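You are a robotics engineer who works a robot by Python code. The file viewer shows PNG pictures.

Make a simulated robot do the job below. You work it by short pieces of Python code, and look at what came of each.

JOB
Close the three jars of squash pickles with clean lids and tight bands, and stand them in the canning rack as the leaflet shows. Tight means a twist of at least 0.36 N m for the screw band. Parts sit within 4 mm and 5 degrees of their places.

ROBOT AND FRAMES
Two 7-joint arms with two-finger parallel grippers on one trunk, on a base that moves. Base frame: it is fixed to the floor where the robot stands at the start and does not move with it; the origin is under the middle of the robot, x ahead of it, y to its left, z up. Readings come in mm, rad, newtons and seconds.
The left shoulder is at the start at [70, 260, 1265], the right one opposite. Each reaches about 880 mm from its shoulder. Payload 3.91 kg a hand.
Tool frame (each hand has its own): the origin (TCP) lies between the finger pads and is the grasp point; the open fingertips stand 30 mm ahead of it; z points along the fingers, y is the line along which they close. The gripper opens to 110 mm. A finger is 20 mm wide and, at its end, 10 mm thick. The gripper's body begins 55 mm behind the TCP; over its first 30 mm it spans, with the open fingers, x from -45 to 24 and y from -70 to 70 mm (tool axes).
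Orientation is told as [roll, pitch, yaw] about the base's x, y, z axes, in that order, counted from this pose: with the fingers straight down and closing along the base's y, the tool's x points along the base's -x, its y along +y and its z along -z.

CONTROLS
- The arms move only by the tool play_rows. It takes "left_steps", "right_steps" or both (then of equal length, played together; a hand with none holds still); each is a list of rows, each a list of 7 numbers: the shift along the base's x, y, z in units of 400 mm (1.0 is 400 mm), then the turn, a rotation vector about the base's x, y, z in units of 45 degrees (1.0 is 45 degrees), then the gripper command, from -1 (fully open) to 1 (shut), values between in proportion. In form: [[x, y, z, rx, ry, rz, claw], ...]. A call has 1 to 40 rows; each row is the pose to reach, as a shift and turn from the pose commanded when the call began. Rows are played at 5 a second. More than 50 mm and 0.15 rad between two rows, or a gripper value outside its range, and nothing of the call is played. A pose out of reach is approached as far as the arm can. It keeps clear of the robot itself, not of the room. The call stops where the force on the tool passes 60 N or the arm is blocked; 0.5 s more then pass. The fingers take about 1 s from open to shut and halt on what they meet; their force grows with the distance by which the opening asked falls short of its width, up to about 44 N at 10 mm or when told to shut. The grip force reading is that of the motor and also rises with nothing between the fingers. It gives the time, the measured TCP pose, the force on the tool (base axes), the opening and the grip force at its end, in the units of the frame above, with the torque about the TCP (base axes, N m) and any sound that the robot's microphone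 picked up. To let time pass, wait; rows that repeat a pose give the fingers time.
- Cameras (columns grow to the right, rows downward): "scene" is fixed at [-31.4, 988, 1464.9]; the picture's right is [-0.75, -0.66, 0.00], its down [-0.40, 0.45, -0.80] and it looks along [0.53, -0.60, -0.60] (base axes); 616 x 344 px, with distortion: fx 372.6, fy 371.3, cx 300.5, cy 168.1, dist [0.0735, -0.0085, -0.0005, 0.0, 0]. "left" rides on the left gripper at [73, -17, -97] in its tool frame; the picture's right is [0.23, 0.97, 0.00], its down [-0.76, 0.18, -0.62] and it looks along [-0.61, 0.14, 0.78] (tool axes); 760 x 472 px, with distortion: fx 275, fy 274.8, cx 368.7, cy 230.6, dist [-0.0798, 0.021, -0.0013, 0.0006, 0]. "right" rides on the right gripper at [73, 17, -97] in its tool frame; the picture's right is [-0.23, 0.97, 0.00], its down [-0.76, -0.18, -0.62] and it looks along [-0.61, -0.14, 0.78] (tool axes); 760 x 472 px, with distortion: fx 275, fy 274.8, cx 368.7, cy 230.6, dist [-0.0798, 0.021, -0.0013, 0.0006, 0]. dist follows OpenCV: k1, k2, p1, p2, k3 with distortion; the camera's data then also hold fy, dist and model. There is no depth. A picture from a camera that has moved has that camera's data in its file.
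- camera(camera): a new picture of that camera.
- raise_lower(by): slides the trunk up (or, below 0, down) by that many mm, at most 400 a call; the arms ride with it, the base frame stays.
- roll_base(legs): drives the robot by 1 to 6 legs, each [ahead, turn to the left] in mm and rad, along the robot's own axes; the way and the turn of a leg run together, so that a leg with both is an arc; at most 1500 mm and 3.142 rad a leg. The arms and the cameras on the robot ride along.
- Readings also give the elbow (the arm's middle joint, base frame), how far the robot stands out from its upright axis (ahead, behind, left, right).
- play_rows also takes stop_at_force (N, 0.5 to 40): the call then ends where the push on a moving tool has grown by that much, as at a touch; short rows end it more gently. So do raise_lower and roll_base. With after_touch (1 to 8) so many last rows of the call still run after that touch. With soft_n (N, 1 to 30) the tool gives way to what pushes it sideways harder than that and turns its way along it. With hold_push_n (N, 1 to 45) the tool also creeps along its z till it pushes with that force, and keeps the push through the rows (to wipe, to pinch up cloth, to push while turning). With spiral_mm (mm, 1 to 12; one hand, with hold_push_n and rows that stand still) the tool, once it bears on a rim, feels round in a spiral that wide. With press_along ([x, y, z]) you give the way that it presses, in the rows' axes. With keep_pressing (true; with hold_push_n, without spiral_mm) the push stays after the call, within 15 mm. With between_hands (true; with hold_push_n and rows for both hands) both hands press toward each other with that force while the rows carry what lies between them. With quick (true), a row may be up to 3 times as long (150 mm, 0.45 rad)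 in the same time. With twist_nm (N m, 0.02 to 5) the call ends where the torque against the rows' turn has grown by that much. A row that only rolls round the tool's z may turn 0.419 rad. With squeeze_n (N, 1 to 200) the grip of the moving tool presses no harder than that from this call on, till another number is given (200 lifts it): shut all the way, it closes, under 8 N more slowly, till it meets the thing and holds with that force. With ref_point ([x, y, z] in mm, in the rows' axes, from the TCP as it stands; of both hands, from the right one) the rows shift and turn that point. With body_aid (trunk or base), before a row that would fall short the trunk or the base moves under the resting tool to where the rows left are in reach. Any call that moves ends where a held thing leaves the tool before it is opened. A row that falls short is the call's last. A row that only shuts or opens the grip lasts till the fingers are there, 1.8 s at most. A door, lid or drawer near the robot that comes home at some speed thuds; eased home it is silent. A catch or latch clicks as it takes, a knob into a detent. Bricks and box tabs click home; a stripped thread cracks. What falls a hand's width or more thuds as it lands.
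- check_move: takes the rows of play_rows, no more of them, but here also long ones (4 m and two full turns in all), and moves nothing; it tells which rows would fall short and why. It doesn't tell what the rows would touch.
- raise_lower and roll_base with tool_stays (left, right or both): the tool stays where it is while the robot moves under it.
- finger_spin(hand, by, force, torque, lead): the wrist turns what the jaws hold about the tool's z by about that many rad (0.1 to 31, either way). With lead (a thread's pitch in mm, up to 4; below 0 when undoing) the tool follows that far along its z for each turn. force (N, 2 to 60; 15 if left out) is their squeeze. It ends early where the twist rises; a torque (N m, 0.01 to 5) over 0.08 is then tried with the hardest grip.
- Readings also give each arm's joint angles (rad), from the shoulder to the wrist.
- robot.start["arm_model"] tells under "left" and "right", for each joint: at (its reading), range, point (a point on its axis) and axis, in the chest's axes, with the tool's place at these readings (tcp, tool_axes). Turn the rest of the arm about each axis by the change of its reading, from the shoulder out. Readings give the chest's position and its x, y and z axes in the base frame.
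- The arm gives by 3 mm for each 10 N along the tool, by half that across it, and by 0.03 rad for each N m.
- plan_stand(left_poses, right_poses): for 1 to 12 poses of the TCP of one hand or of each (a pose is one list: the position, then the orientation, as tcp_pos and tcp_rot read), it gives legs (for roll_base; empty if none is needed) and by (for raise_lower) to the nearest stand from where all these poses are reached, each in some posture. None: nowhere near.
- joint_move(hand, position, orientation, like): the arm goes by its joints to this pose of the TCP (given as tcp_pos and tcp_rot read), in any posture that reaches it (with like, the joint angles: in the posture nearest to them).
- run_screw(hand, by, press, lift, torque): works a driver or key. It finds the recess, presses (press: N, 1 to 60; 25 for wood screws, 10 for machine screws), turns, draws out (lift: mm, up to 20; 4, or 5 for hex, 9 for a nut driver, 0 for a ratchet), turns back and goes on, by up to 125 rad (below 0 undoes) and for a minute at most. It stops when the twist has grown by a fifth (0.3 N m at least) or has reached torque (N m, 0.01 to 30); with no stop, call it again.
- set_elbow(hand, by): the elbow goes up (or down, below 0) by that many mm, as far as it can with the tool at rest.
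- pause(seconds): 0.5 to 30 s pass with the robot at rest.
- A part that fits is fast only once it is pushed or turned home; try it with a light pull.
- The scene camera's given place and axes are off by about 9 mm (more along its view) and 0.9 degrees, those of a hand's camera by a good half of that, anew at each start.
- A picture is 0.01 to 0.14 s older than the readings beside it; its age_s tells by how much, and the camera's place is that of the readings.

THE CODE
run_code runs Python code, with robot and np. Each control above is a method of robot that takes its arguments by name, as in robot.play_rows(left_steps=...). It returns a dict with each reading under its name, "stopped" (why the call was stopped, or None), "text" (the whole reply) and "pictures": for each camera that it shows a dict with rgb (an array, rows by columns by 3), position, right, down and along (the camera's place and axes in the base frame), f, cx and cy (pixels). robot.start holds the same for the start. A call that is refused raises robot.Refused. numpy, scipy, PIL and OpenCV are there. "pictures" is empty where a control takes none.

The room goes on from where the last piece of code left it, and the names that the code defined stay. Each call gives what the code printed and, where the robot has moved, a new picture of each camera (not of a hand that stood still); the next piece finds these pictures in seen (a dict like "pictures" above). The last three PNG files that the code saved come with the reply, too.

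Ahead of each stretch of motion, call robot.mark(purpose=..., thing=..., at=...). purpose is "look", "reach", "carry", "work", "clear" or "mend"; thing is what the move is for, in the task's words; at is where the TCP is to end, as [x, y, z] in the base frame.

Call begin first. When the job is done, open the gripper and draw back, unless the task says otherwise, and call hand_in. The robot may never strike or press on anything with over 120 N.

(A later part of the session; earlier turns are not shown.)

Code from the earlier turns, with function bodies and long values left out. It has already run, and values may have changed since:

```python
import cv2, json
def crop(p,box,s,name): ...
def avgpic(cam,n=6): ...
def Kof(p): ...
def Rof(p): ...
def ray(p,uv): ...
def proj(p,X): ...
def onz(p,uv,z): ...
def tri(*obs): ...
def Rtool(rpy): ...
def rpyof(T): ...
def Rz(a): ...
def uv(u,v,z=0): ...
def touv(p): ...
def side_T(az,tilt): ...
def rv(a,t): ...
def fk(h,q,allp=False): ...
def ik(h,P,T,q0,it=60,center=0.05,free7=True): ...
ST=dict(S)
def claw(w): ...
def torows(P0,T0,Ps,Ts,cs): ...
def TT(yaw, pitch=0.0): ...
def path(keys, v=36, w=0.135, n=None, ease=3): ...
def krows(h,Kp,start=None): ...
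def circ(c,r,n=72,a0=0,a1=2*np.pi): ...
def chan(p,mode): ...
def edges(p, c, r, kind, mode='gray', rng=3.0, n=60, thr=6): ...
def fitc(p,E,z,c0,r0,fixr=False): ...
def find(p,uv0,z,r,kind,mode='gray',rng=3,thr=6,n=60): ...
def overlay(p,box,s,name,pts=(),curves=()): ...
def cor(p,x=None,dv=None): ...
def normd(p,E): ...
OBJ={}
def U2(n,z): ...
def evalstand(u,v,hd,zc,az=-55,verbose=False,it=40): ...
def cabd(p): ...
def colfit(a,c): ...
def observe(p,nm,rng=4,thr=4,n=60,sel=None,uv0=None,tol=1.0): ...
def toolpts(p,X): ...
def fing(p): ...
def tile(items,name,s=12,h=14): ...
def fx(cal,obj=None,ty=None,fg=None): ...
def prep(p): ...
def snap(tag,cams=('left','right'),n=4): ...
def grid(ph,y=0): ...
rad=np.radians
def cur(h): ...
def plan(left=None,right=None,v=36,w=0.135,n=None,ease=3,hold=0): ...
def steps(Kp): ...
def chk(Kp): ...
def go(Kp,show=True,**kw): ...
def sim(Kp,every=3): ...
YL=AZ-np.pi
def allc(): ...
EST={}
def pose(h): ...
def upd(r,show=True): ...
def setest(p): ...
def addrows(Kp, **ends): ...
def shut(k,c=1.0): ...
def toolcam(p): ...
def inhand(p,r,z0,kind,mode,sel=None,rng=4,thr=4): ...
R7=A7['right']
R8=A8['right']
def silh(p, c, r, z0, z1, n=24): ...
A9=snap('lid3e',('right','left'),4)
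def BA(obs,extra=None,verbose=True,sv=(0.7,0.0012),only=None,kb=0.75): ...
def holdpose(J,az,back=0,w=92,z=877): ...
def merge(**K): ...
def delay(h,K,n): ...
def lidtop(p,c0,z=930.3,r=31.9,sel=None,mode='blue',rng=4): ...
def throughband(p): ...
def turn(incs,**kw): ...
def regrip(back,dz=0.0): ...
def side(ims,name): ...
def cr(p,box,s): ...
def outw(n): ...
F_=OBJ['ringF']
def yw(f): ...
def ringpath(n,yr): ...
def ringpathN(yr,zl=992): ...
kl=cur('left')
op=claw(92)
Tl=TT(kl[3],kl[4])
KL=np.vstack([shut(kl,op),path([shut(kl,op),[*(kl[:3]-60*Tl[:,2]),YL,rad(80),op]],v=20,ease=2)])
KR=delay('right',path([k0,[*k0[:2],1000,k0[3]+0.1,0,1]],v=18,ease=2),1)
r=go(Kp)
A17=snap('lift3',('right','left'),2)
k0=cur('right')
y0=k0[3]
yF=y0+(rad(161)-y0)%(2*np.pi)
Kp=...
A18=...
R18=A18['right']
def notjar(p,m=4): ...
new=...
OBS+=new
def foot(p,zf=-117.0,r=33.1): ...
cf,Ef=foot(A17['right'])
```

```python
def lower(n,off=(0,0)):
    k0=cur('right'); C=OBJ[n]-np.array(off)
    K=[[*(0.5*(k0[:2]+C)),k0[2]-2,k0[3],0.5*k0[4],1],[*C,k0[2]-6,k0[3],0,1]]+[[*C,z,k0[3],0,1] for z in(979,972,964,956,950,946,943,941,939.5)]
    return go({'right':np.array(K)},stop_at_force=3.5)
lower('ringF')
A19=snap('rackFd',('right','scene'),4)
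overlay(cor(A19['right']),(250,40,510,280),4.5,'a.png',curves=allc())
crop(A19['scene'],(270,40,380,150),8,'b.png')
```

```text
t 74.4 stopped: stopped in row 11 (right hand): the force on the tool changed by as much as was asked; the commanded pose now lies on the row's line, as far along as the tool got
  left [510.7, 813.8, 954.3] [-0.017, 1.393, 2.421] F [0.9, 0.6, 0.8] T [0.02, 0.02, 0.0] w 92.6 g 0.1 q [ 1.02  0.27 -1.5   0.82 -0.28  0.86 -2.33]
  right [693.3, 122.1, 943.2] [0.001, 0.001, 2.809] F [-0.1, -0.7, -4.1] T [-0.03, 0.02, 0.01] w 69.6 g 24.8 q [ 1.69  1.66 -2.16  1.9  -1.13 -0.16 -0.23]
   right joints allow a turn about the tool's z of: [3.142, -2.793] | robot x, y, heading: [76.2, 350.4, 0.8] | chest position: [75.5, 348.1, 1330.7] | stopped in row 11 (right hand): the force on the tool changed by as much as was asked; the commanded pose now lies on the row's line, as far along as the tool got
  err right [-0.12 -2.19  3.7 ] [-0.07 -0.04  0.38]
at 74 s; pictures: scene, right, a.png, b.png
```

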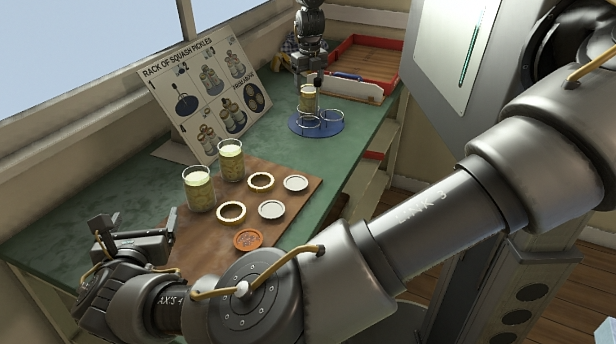

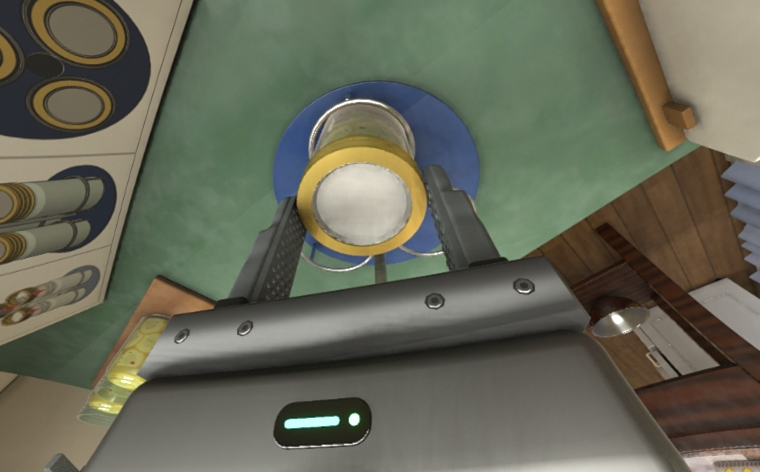

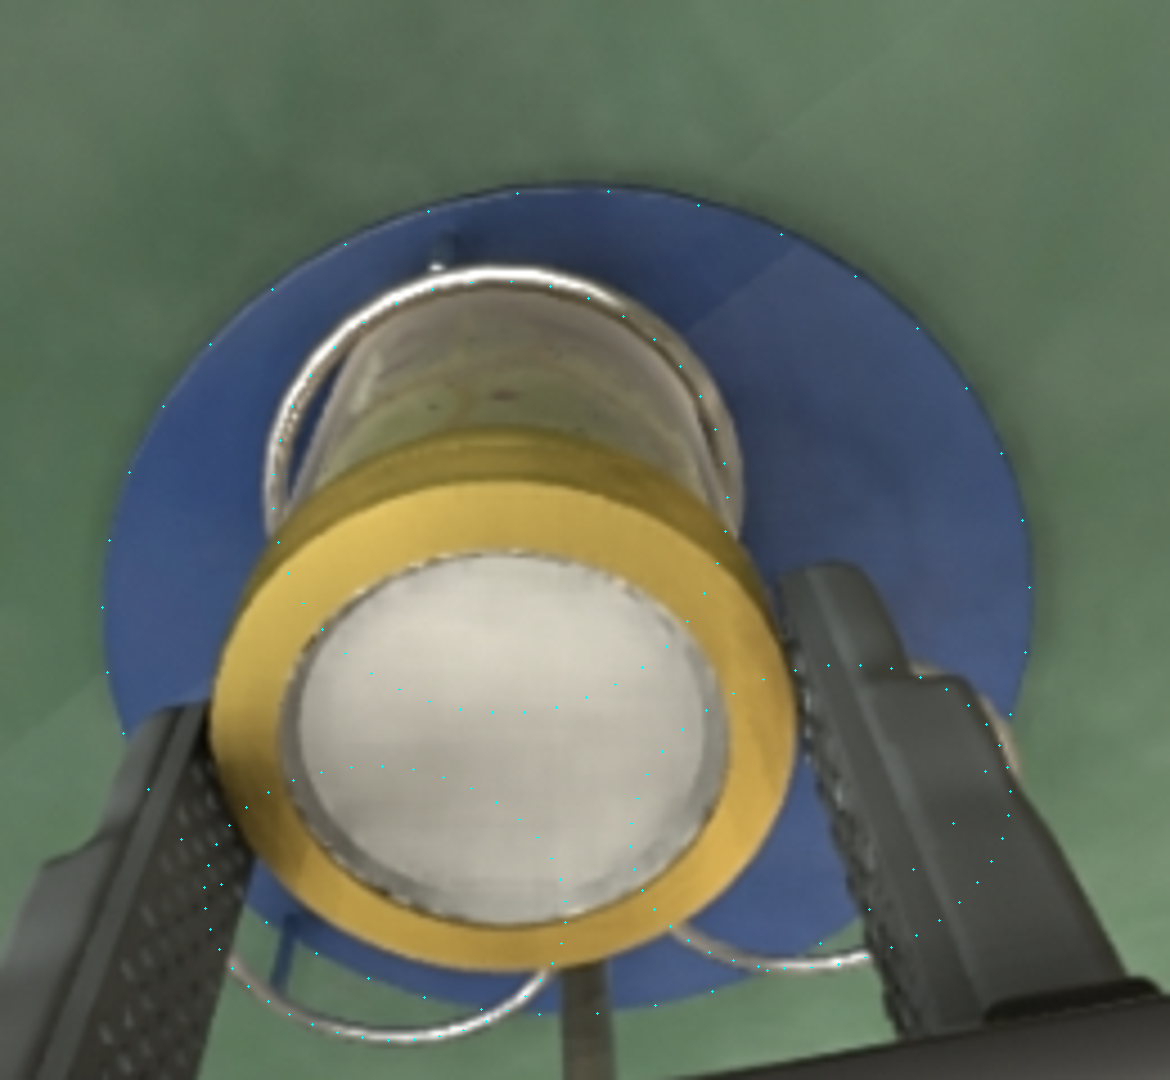

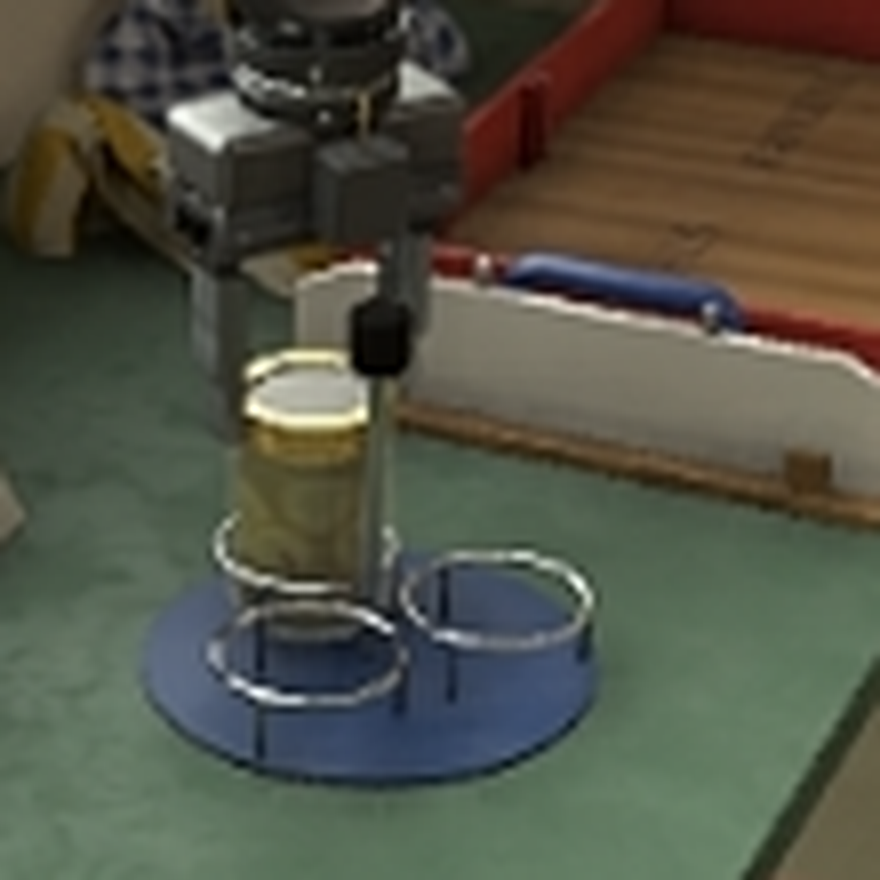

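```python
R19=A19['right']
def nj2(p,m=2):
    f=notjar(p,m); return f
new=[observe(R19,'disc0',4,n=120,sel=notjar(R19)),observe(R19,'ringF',3,n=120,sel=notjar(R19,0.5)),observe(R19,'ringL',3,n=120,sel=lambda E:(E[:,1]>258)&(E[:,0]>305)&(E[:,0]<368))]
OBS+=new
BA(OBS,verbose=3,only=['ringF','ringL','ringN','disc0']); setest(R19)
print('jar - ring',EST['right'][0][:2]-OBJ['ringF'])
```

```text
right rackFd disc0 d [ 0.63 -0.65] 67 med 0.08
right rackFd ringF d [ 0.98 -0.54] 36 med 0.21
right rackFd ringL d [ 0.82 -0.5 ] 37 med 0.00
cost 136 ('left', array([-2.16, -0.65, -0.38]), array([0.18, 0.21, 0.27])) ('right', array([  3.91,  -0.61, -11.  ]), array([-0.01, -0.02,  0.62]))
{'bandi': array([845.05,  26.66]), 'disc': array([823.33,  95.95]), 'lid': array([845.08,  32.23]), 'rim': array([928.74,  29.78]), 'ring': array([853.55,  37.59])}
disc0 [643.76 141.19] sd [0.42 0.39]
ringF [693.51 124.3 ] sd [0.43 0.4 ]
ringL [634.33 192.52] sd [0.4  0.38]
ringN [605.27 107.09] sd [0.42 0.43]
right rackFd disc0 67 sd 0.16 mean 0.07
right rackFd ringF 36 sd 0.20 mean 0.55
right rackFd ringL 37 sd 0.12 mean -0.22
est right [692.52 123.22 942.48] vs reading [-0.78  1.12 -0.72] rpy deg [  0.13   0.03 161.01]
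jar - ring [-0.99 -1.07]
at 74 s; pictures: none, as the robot has not moved
```

```python
k0=cur('right'); op=claw(84)
k1=k0.copy(); k1[:2]+=0.6*(OBJ['ringF']-k0[:2]); k1[2]-=1.0
y0=k0[3]; y1=rad(4); Lp=OBJ['lid2']
def yy(f): return y0+f*(y1-y0)
K=path([shut(k1,op),[*k1[:2],985,yy(0.0),0,op],[*uv(706,10,1015),yy(0.12),0,op],[*uv(665,200,1015),yy(0.5),0,op],[*uv(590,380,965),yy(0.88),0,op],[*Lp,915,y1,0,op]],v=42,w=0.142)
Kp={'right':np.vstack([k1,shut(k1,op),K])}
print(np.c_[[touv(k[:3]) for k in Kp['right']],np.degrees(Kp['right'][:,3])].round())
chk(Kp)
```

```text
[[ 702.  -50.  941. -199.]
 [ 702.  -50.  941. -199.]
 [ 702.  -50.  953. -199.]
 [ 702.  -50.  977. -199.]
 [ 703.  -38. 1001. -194.]
 [ 705.  -18. 1010. -186.]
 [ 706.    1. 1014. -178.]
 [ 706.   21. 1015. -170.]
 [ 704.   41. 1015. -162.]
 [ 701.   61. 1015. -154.]
 [ 697.   81. 1015. -146.]
 [ 693.  101. 1015. -138.]
 [ 688.  120. 1015. -130.]
 [ 683.  140. 1015. -122.]
 [ 677.  160. 1015. -114.]
 [ 671.  180. 1015. -106.]
 [ 665.  199. 1015.  -98.]
 [ 659.  218. 1014.  -90.]
 [ 652.  237. 1012.  -82.]
 [ 645.  257. 1009.  -74.]
 [ 637.  276. 1005.  -66.]
 [ 629.  295. 1000.  -58.]
 [ 621.  314.  994.  -50.]
 [ 613.  333.  987.  -42.]
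 [ 604.  351.  979.  -34.]
 [ 596.  369.  971.  -26.]
 [ 587.  385.  962.  -18.]
 [ 579.  402.  948.  -10.]
 [ 571.  415.  933.   -3.]
 [ 566.  423.  921.    2.]
 [ 564.  427.  915.    4.]]
31 rows: every row is in reach
at 74 s; pictures: scene
```

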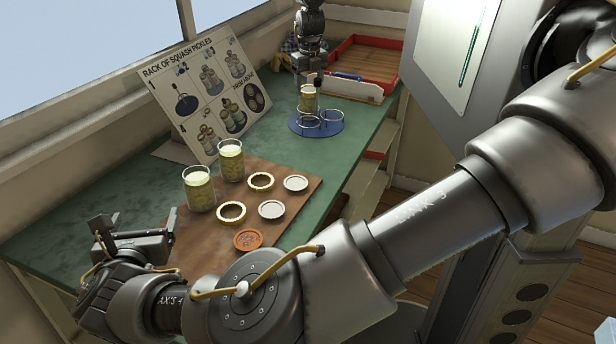

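```python
robot.mark(purpose='reach',thing='clean lid',at=[*Lp.round(1).tolist(),870])
go(Kp)
A20=snap('lid2a',('right','scene'),4)
R20=A20['right']
OBS+=[observe(R20,n,4) for n in('lid1','lid2','bandi2')]
BA(OBS,verbose=3,only=['lid2','rim2','bandi2']); setest(R20)
overlay(cor(R20,dv=R20['dv']),(100,60,560,320),3,'a.png',curves=allc())
crop(A20['scene'],(270,60,380,150),8,'b.png')
```

```text
t 81.2 stopped: None
  left [510.2, 814.4, 954.3] [-0.019, 1.395, 2.42] F [0.3, 0.4, -0.7] T [-0.02, 0.0, 0.04] w 92.6 g 0.0 q [ 1.03  0.28 -1.5   0.83 -0.28  0.85 -2.33]
  right [441.5, 555.1, 914.6] [-0.007, 0.005, 0.063] F [-0.1, 0.6, 0.1] T [-0.01, -0.02, 0.03] w 83.6 g 0.0 q [ 1.47  0.26 -2.02  1.96 -1.16 -0.26 -2.31]
   right joints allow a turn about the tool's z of: [5.236, -0.698] | robot x, y, heading: [76.2, 350.4, 0.8] | chest position: [75.7, 349.0, 1328.6]
  err right [-0.13  2.44 -0.4 ] [-0.42  0.26 -0.39]
right lid2a lid1 d [-0.53  0.9 ] 43 med 0.09
right lid2a lid2 d [-0.26  0.71] 60 med 0.06
right lid2a bandi2 d [-0.27  0.55] 27 med 0.10
cost 140 ('left', array([-2.16, -0.65, -0.38]), array([0.17, 0.21, 0.27])) ('right', array([  3.89,  -0.6 , -11.  ]), array([-0.02, -0.02,  0.62]))
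{'bandi': array([845.04,  26.66]), 'disc': array([823.28,  95.96]), 'lid': array([845.07,  32.24]), 'rim': array([928.72,  29.77]), 'ring': array([853.51,  37.6 ])}
bandi2 [507.88 621.62] sd [0.29 0.24]
lid2 [441.62 552.73] sd [0.27 0.26]
rim2 [592.99 642.98] sd [0.35 0.31]
right lid2a lid1 43 sd 0.11 mean 0.11
right lid2a lid2 60 sd 0.10 mean 0.07
right lid2a bandi2 27 sd 0.16 mean 0.04
est right [441.48 554.75 915.15] vs reading [-0.02 -0.35  0.55] rpy deg [-0.4   0.26  3.7 ]
at 81 s; pictures: scene, right, a.png, b.png
```

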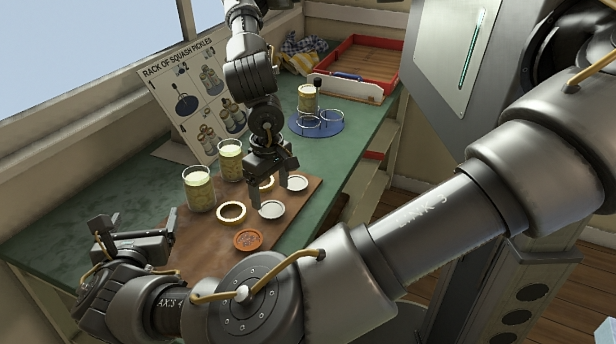

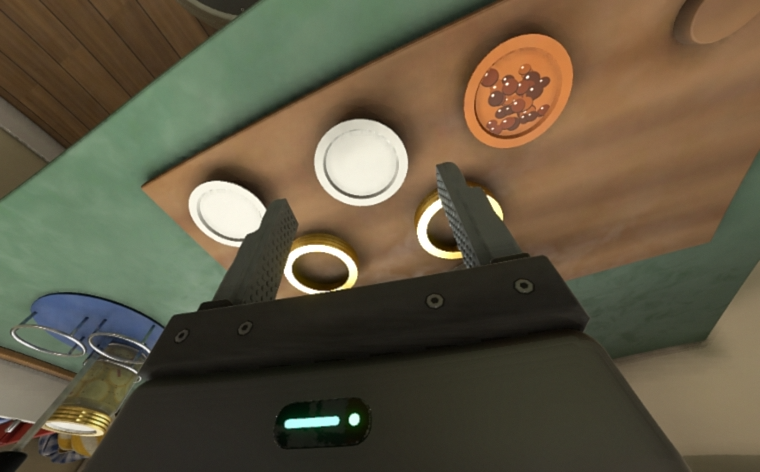

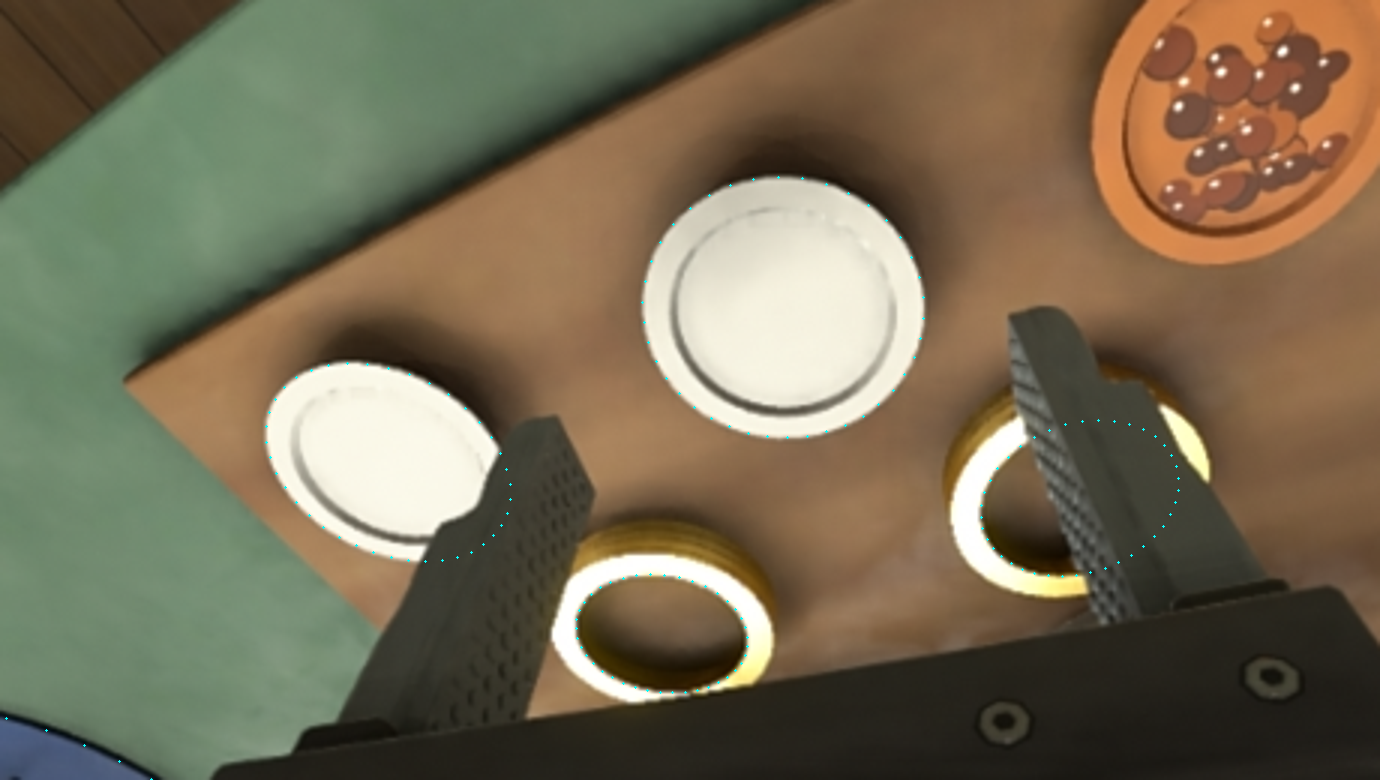

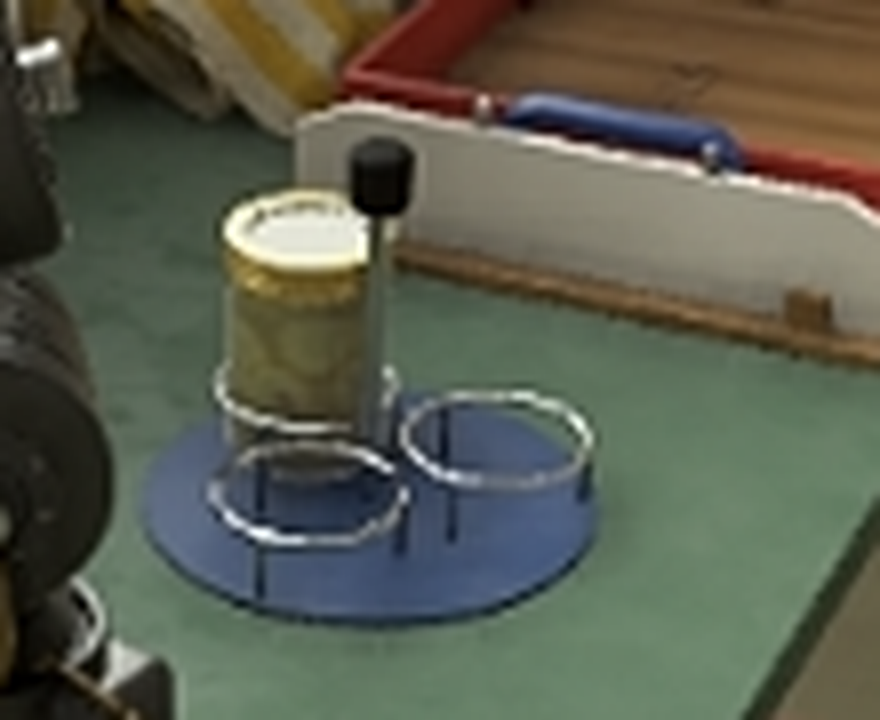

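```python
def takelid(ln,jn,yaw0,yaw1):
    Lp=OBJ[ln];J=OBJ[jn]; k0=cur('right'); tgt=Lp+0.2*(k0[:2]-Lp)
    Kp=plan(right=[[*tgt,870,yaw0,0,claw(76)]],v=20,ease=2)
    Kp=addrows(Kp,right=[Kp['right'][-1],shut(Kp['right'][-1])])
    r=go(Kp,squeeze_n=12)
    if r['stopped'] or not 61<ST['right_gripper_width']<65: print('CHECK'); return None
    A=snap(ln+'g',('right',),3); c,E=inhand(A['right'],32.3,-23,'out','blue')
    if np.hypot(*c[:2])>3 or len(E)<60: print('CHECK'); return None
    Kp=plan(right=[[*(Lp+0.04*(J-Lp)),920,yaw0,0,1],[*(Lp+0.5*(J-Lp)),982,0.5*(yaw0+yaw1),0,1],[*J,976,yaw1,0,1]],v=30)
    if not chk(Kp): return None
    robot.mark(purpose='carry',thing='clean lid',at=[*J.round(1).tolist(),953])
    go(Kp); return c
cl=takelid('lid2','rim2',rad(4),rad(0))
A21=snap('lid2c',('right','left'),4)
overlay(cor(A21['right']),(60,0,480,330),3.2,'a.png',curves=allc())
overlay(cor(A21['left']),(340,40,540,230),6,'b.png',curves=allc())
```

```text
t 83.7 stopped: None
  left [509.6, 815.1, 954.4] [-0.019, 1.395, 2.42] F [-0.5, 0.0, -0.5] T [-0.01, 0.0, 0.0] w 92.6 g 0.0 q [ 1.03  0.28 -1.5   0.83 -0.28  0.85 -2.33]
  right [442.2, 551.9, 869.4] [0.004, -0.002, 0.072] F [0.2, 0.4, 1.4] T [0.02, 0.01, 0.03] w 63.0 g 8.0 q [ 1.38  0.25 -2.06  1.86 -1.09 -0.34 -2.41]
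   right joints allow a turn about the tool's z of: [5.411, -0.698] | robot x, y, heading: [76.2, 350.4, 0.8] | chest position: [75.4, 348.9, 1328.7]
  err right [ 0.6  -1.23 -0.6 ] [ 0.24 -0.1   0.13]
in hand [ -0.39  -0.15 -23.58] 90 med 0.07
11 rows: every row is in reach
t 86.3 stopped: None
  left [509.7, 815.2, 954.3] [-0.019, 1.395, 2.422] F [0.9, 0.3, 0.3] T [0.0, -0.03, 0.02] w 92.6 g 0.1 q [ 1.03  0.28 -1.5   0.83 -0.28  0.85 -2.33]
  right [592.8, 641.8, 976.2] [-0.001, 0.006, -0.001] F [-0.6, 0.4, 0.6] T [0.06, 0.0, -0.03] w 63.0 g 8.3 q [ 1.61  0.29 -1.99  1.42 -1.17  0.1  -2.77]
   right joints allow a turn about the tool's z of: [5.76, -0.524] | robot x, y, heading: [76.2, 350.4, 0.8] | chest position: [75.6, 349.0, 1328.6]
  err right [-0.19 -1.18  0.2 ] [-0.06  0.34 -0.06]
at 86 s; pictures: scene, right, a.png, b.png
```

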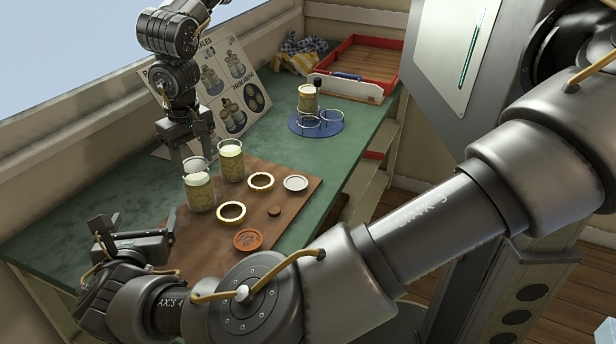

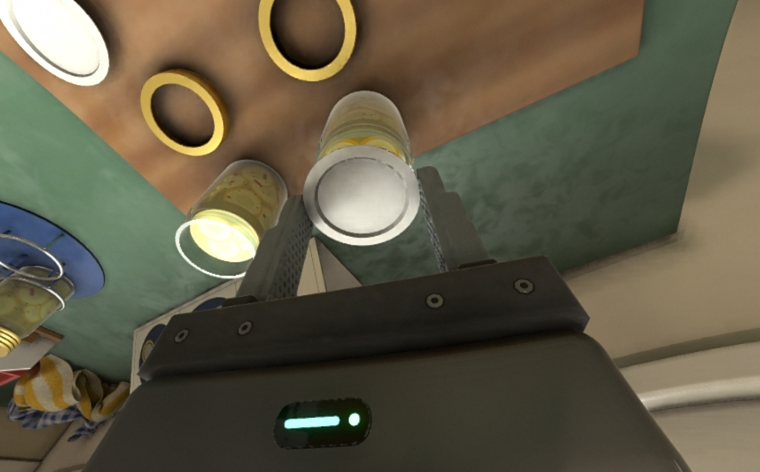

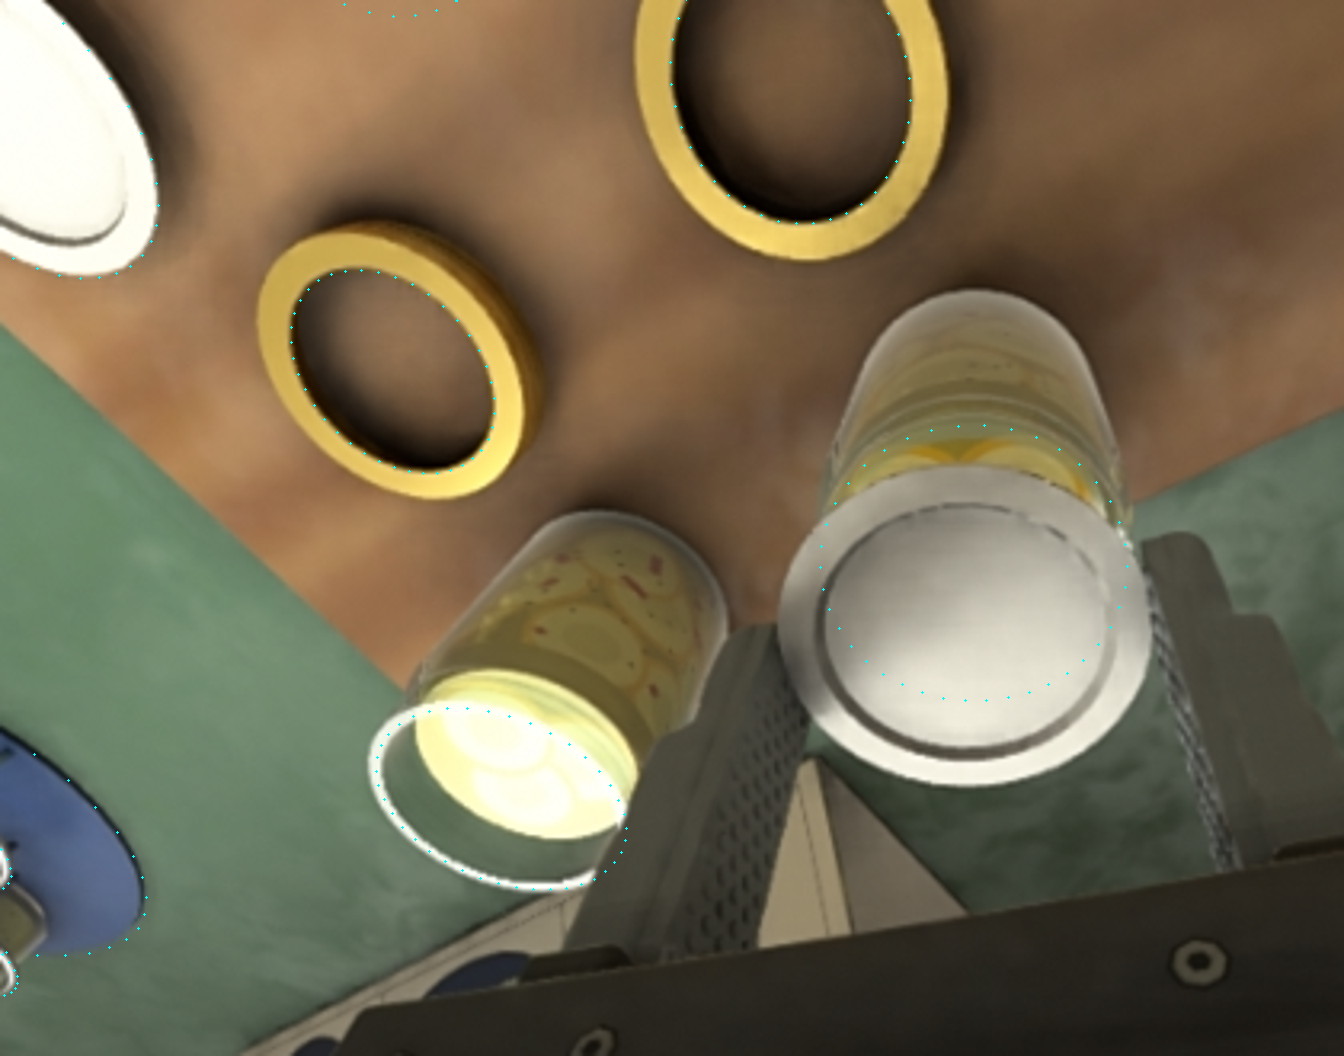

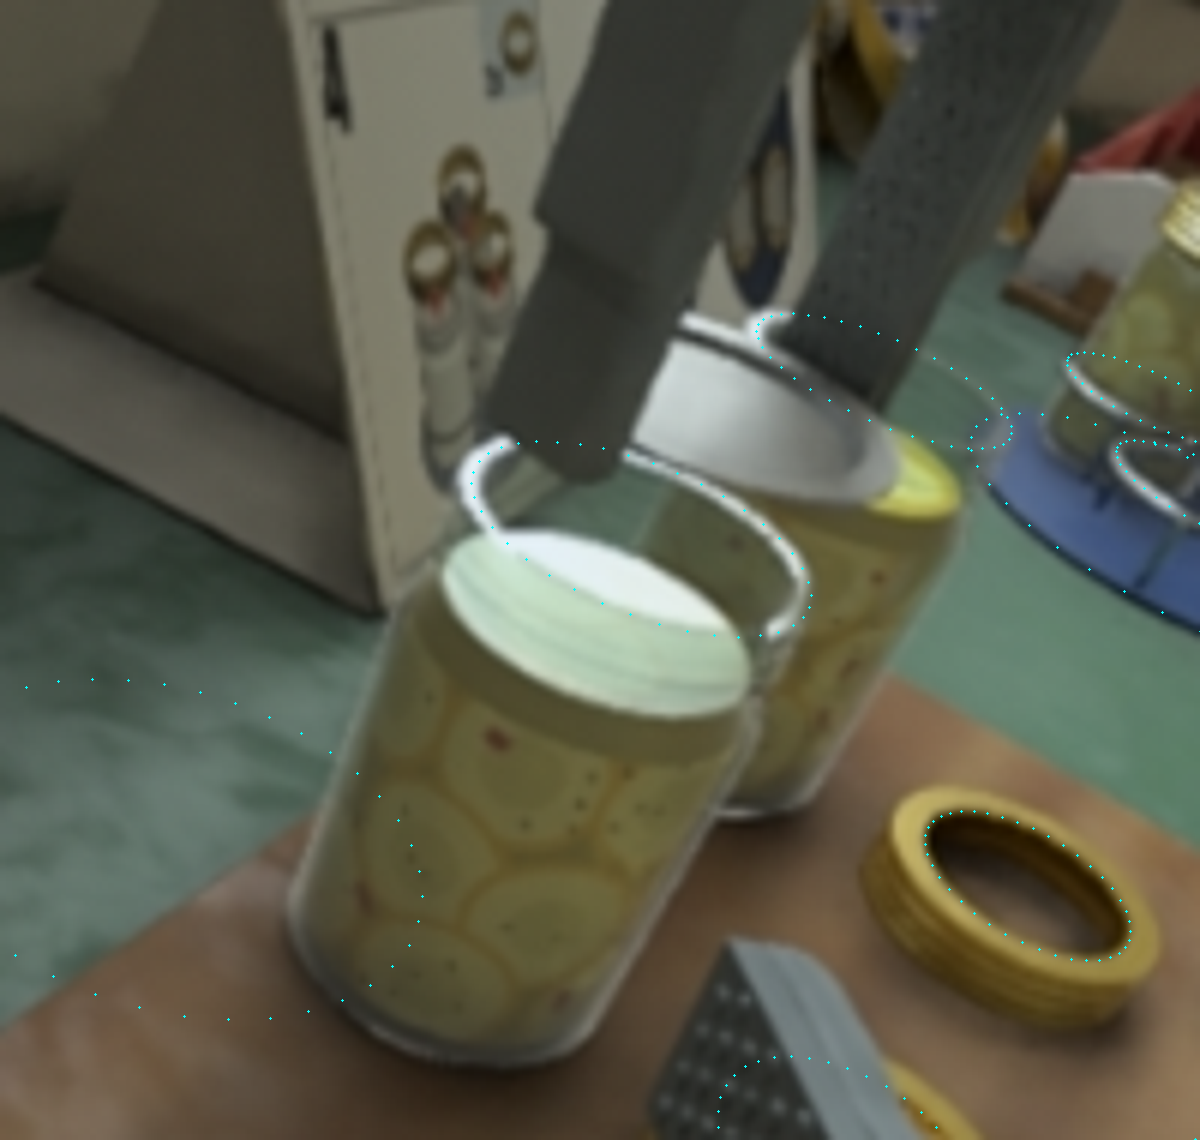

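```python
R21=A21['right']
OBS+=[observe(R21,n,3) for n in('bandi1','bandi2','lid1')]+[observe(R21,'rim1',3,sel=lambda E:((E[:,1]>252)&(E[:,0]<240))|(E[:,0]<186))]
BA(OBS,verbose=4,only=['rim2','rim1']); setest(R21)
def footw(p,J,zf=832.0):
    cp=cor(p,dv=p.get('dv')); c=np.r_[J,zf]
    for rg in(3,1.5):
        E=edges(cp,c,33.1,'out','blue',rg,120,2); E=E[E[:,1]<E[:,1].min()+28]
        c,_,res=fitc(cp,E,zf,c,33.1,fixr=True)
    print('foot - rim',c[:2]-J,len(E)); return c[:2]
footw(R21,OBJ['rim2']); footw(R7,OBJ['rim3'])
def setlid(J,cl):
    k0=cur('right'); C=J-Rz(k0[3])[:2,:2]@cl[:2]; zs=929.6-cl[2]
    K=np.array([[*C,z,k0[3],0.5*k0[4],1] for z in(970,964,zs+6,zs+3,zs+1,zs-0.5,zs-1.3)])
    return go({'right':K},stop_at_force=6)
setlid(OBJ['rim2'],cl)
A22=snap('lid2d',('right','left'),4)
overlay(cor(A22['left']),(390,70,500,180),9,'a.png',curves=[circ([*OBJ['rim2'],930.2],32,60)])
```

```text
right lid2c bandi1 d [-0.63  0.09] 60 med 0.08
right lid2c bandi2 d [0.07 0.29] 42 med 0.07
right lid2c lid1 d [-0.74  0.11] 38 med 0.13
right lid2c rim1 d [-1.25  0.06] 29 med 0.13
cost 153 ('left', array([-2.18, -0.68, -0.37]), array([0.17, 0.21, 0.27])) ('right', array([  3.83,  -0.55, -10.99]), array([ 0.  , -0.  ,  0.61]))
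{'bandi': array([845.05,  26.68]), 'disc': array([823.22,  95.98]), 'lid': array([845.11,  32.24]), 'rim': array([928.78,  29.88]), 'ring': array([853.44,  37.6 ])}
rim1 [624.18 517.08] sd [0.39 0.41]
rim2 [592.92 643.07] sd [0.33 0.31]
right lid2c bandi1 60 sd 0.12 mean -0.05
right lid2c bandi2 42 sd 0.21 mean 0.18
right lid2c lid1 38 sd 0.13 mean 0.20
right lid2c rim1 29 sd 0.22 mean -0.06
est right [593.54 641.87 976.57] vs reading [0.74 0.07 0.37] rpy deg [-0.05  0.12  0.1 ]
foot - rim [-0.12 -0.16] 48
foot - rim [-0.36  0.43] 48
t 88.0 stopped: stopped in row 5 (right hand): the force on the tool changed by as much as was asked; the commanded pose now lies on the row's line, as far along as the tool got
  left [509.7, 815.1, 954.2] [-0.016, 1.395, 2.421] F [0.9, -0.6, 0.0] T [0.02, 0.0, -0.02] w 92.6 g 0.0 q [ 1.03  0.28 -1.5   0.83 -0.28  0.85 -2.33]
  right [592.2, 644.5, 957.6] [-0.001, 0.004, -0.003] F [0.2, 0.6, 0.7] T [-0.05, -0.01, 0.03] w 63.0 g 8.7 q [ 1.58  0.28 -2.    1.39 -1.15  0.08 -2.78]
   right joints allow a turn about the tool's z of: [5.934, -0.524] | robot x, y, heading: [76.2, 350.4, 0.8] | chest position: [75.5, 349.0, 1328.6] | stopped in row 5 (right hand): the force on the tool changed by as much as was asked; the commanded pose now lies on the row's line, as far along as the tool got
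  err right [-1.11  1.28  5.72] [-0.06  0.17 -0.27]
at 88 s; pictures: scene, right, a.png
```

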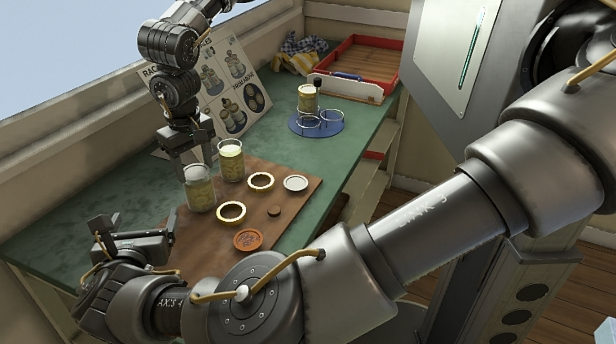

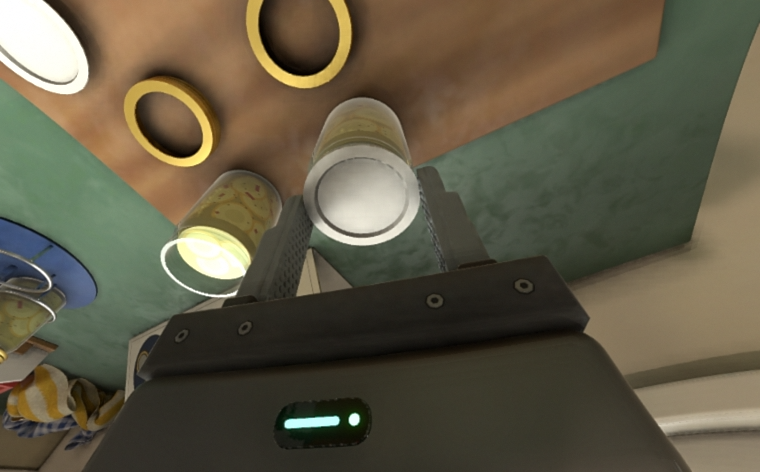

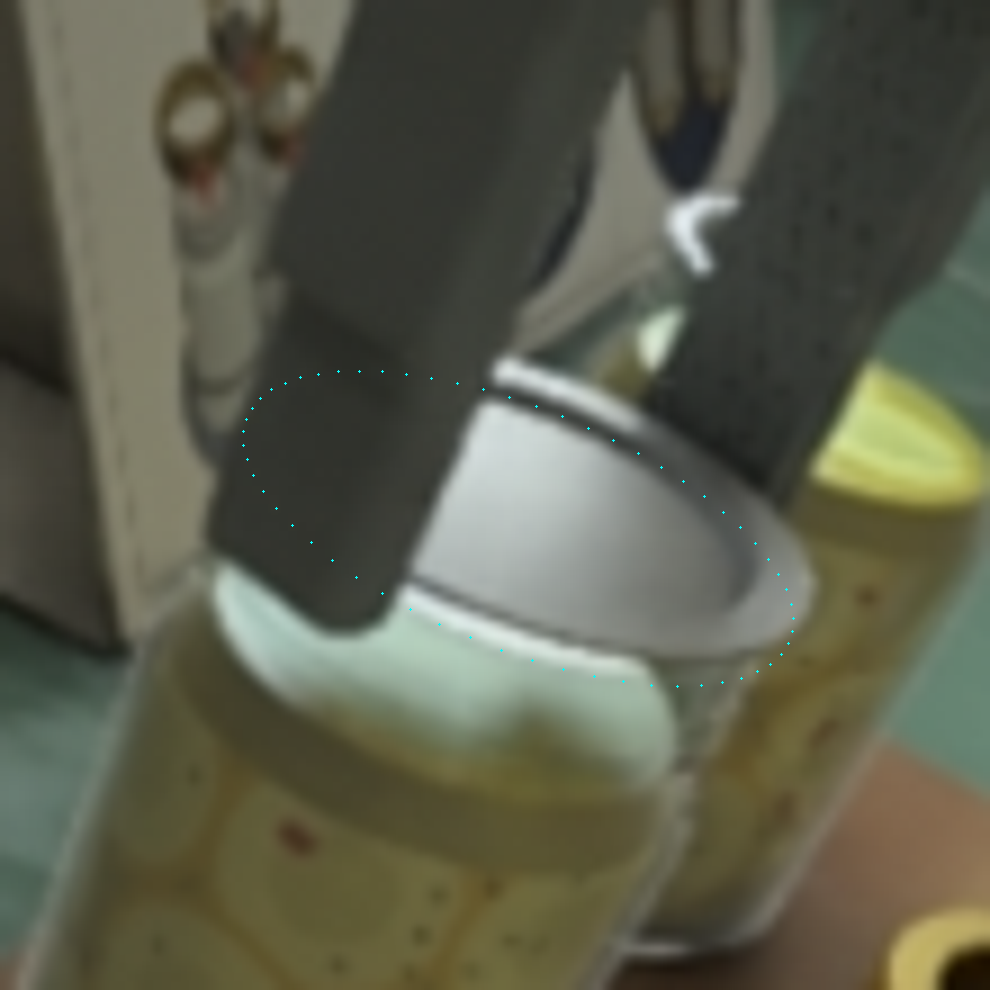

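```python
R22=A22['right']
OBS+=[observe(R22,n,3) for n in('bandi1','bandi2','lid1')]
BA(OBS,verbose=3,only=['rim2','rim1']); setest(R22)
Jf=footw(R22,OBJ['rim2']); print('tcp - jar',EST['right'][0][:2]-OBJ['rim2'])
inhand(R22,32.3,-23,'out','blue',sel=lambda E:E[:,1]>190); inhand(A21['right'],32.3,-23,'out','blue',sel=lambda E:E[:,1]>190)
```

```text
right lid2d bandi1 d [-0.39 -0.39] 60 med 0.08
right lid2d bandi2 d [-0.29 -0.32] 42 med 0.06
right lid2d lid1 d [-0.33 -0.48] 32 med 0.08
cost 156 ('left', array([-2.18, -0.68, -0.37]), array([0.16, 0.21, 0.27])) ('right', array([  3.83,  -0.54, -10.97]), array([ 0.  , -0.  ,  0.61]))
{'bandi': array([845.06,  26.69]), 'disc': array([823.22,  95.97]), 'lid': array([845.13,  32.25]), 'rim': array([928.79,  29.88]), 'ring': array([853.44,  37.6 ])}
rim1 [624.14 517.08] sd [0.38 0.41]
rim2 [592.89 643.06] sd [0.33 0.3 ]
right lid2d bandi1 60 sd 0.15 mean -0.07
right lid2d bandi2 42 sd 0.08 mean 0.13
right lid2d lid1 32 sd 0.14 mean 0.09
est right [592.35 644.32 957.92] vs reading [ 0.15 -0.18  0.32] rpy deg [-0.13  0.07 -0.16]
foot - rim [-0.28 -0.13] 47
tcp - jar [-0.54  1.26]
in hand [  0.02  -0.28 -24.  ] 52 med 0.07
in hand [  0.01  -0.3  -23.96] 52 med 0.07
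at 88 s; pictures: none, as the robot has not moved
```

```python
J=OBJ['rim2']; k0=cur('right'); C=J+np.array([0.1,0.25])
K=np.array([[*C,z,k0[3],k0[4],1] for z in(957.5,956,954.5,953.2,952.2)])
go({'right':K},stop_at_force=6)
A23=snap('lid2e',('right','left'),3)
overlay(cor(A23['left']),(390,70,500,180),9,'a.png',curves=[circ([*OBJ['rim2'],930.2],32,60)])
```

```text
t 89.5 stopped: stopped in row 5 (right hand): the force on the tool changed by as much as was asked; the commanded pose now lies on the row's line, as far along as the tool got
  left [509.6, 814.9, 954.4] [-0.02, 1.394, 2.419] F [-0.4, -0.1, 0.4] T [-0.02, -0.03, 0.02] w 92.6 g 0.1 q [ 1.03  0.28 -1.5   0.83 -0.28  0.85 -2.33]
  right [593.6, 643.3, 957.5] [-0.001, 0.004, -0.003] F [0.2, -0.6, -0.3] T [-0.04, -0.02, 0.01] w 63.0 g 8.2 q [ 1.58  0.28 -2.    1.39 -1.15  0.09 -2.78]
   right joints allow a turn about the tool's z of: [5.934, -0.524] | robot x, y, heading: [76.2, 350.4, 0.8] | chest position: [75.4, 348.8, 1328.6] | stopped in row 5 (right hand): the force on the tool changed by as much as was asked; the commanded pose now lies on the row's line, as far along as the tool got
  err right [ 0.61 -0.01  5.3 ] [-0.06  0.16 -0.01]
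at 89 s; pictures: scene, a.png
```

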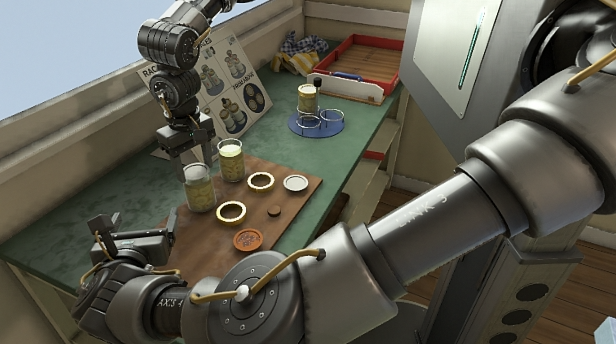

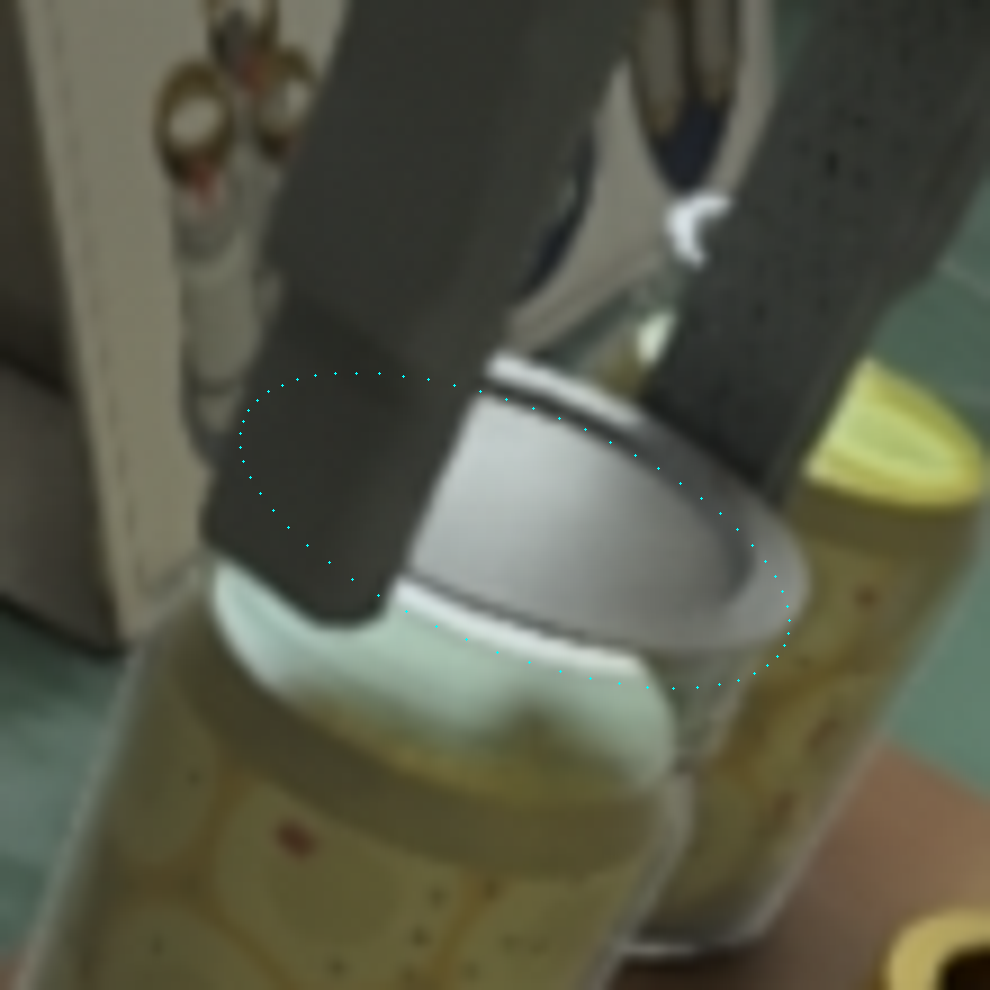

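```python
R23=A23['right']
OBS+=[observe(R23,n,3) for n in('bandi1','bandi2','lid1')]
BA(OBS,verbose=False); setest(R23)
Jf=footw(R23,OBJ['rim2']); print('tcp - jar',EST['right'][0][:2]-OBJ['rim2'],'tcp - foot',EST['right'][0][:2]-Jf)
R9=A9['right']; OBS+=[observe(R9,n,3) for n in('bandi1','bandi2','bandi3')]; BA(OBS,verbose=False); setest(R9); Jf9=footw(R9,OBJ['rim3']); print('first lid, tcp - foot',EST['right'][0][:2]-Jf9)
setest(R8); Jf8=footw(R8,OBJ['rim3']); print('first lid blocked, tcp - foot',EST['right'][0][:2]-Jf8)
setest(R23)
side([cr(R9,(290,85,440,255),4.5),cr(R23,(290,85,440,255),4.5)],'a.png')
```

```text
right lid2e bandi1 d [ 0.18 -0.17] 60 med 0.09
right lid2e bandi2 d [ 0.19 -0.19] 42 med 0.07
right lid2e lid1 d [ 0.31 -0.3 ] 32 med 0.06
est right [593.36 643.76 958.  ] vs reading [-0.24  0.46  0.5 ] rpy deg [-0.09  0.1  -0.17]
foot - rim [-0.3  -0.08] 47
tcp - jar [0.47 0.7 ] tcp - foot [0.77 0.78]
right lid3e bandi1 d [-0.84 -1.11] 60 med 0.23
right lid3e bandi2 d [-0.98 -1.21] 60 med 0.08
right lid3e bandi3 d [-0.93 -1.19] 44 med 0.07
est right [561.73 768.76 952.65] vs reading [0.13 1.16 0.35] rpy deg [ 0.07 -0.01 -5.46]
foot - rim [-0.4  0.3] 46
first lid, tcp - foot [ 0.72 -0.51]
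est right [561.23 769.45 957.59] vs reading [-0.47  1.15  0.49] rpy deg [ 0.03 -0.16 -5.46]
foot - rim [-0.28  0.34] 48
first lid blocked, tcp - foot [0.11 0.13]
est right [593.27 643.69 958.  ] vs reading [-0.33  0.39  0.5 ] rpy deg [-0.09  0.1  -0.16]
at 89 s; pictures: a.png
```

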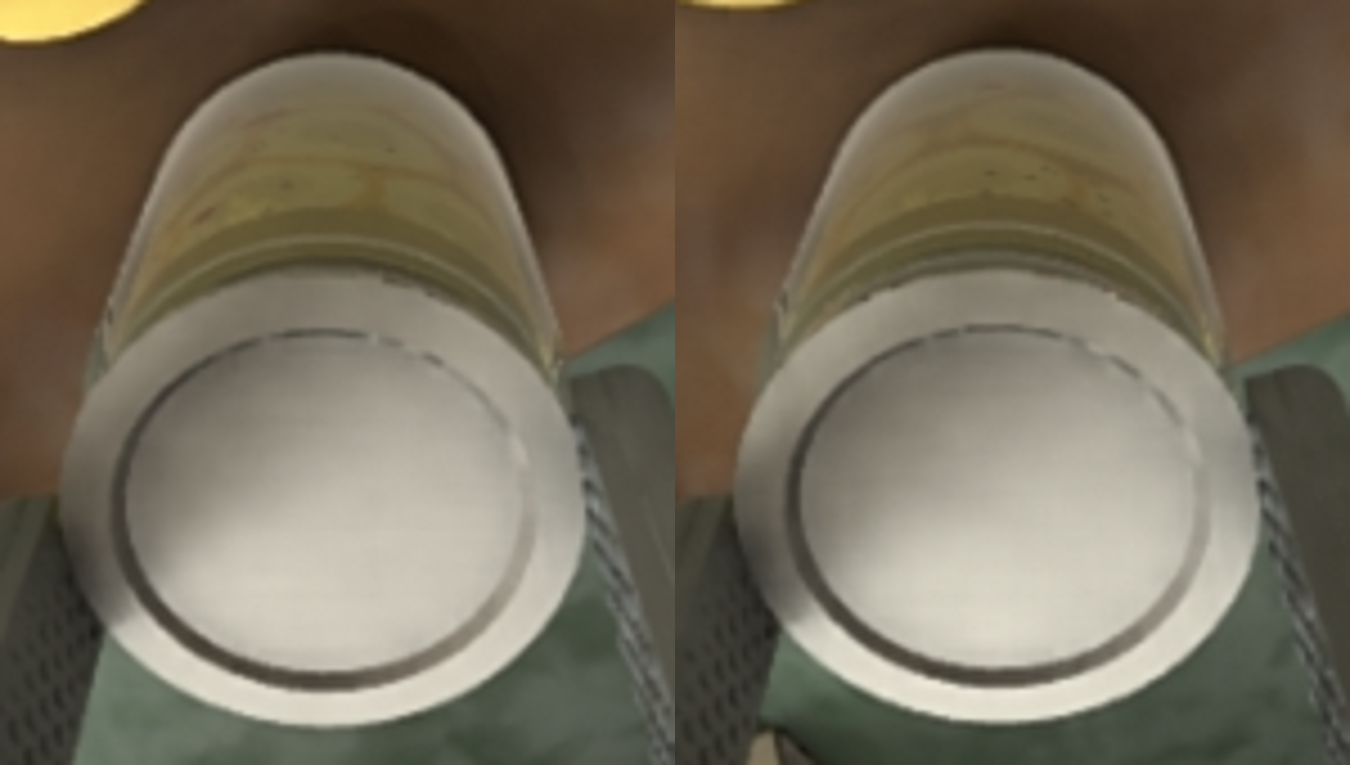

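```python
k0=cur('right'); C=k0[:2]+np.array([-0.3,-1.3])
K=np.array([[*C,z,k0[3],k0[4],1] for z in(958.2,957.5,956,954.5,953.3,952.5)])
go({'right':K},stop_at_force=6)
A24=snap('lid2f',('right','left'),3)
overlay(cor(A24['left']),(390,70,500,180),9,'a.png',curves=[circ([*OBJ['rim2'],930.2],32,60)])
```

```text
t 91.1 stopped: None
  left [509.6, 815.1, 954.4] [-0.02, 1.394, 2.419] F [0.7, 0.5, -0.8] T [0.01, 0.01, 0.01] w 92.6 g 0.1 q [ 1.03  0.28 -1.5   0.83 -0.28  0.85 -2.33]
  right [593.0, 642.1, 953.5] [0.001, 0.0, -0.003] F [2.2, 1.3, 2.6] T [0.08, -0.07, -0.02] w 63.0 g 8.2 q [ 1.57  0.28 -2.01  1.39 -1.14  0.07 -2.78]
   right joints allow a turn about the tool's z of: [5.934, -0.349] | robot x, y, heading: [76.2, 350.4, 0.8] | chest position: [75.4, 348.9, 1328.7]
  err right [ 0.03 -0.29  1.  ] [ 0.06 -0.1  -0.01]
at 91 s; pictures: scene, right, a.png
```

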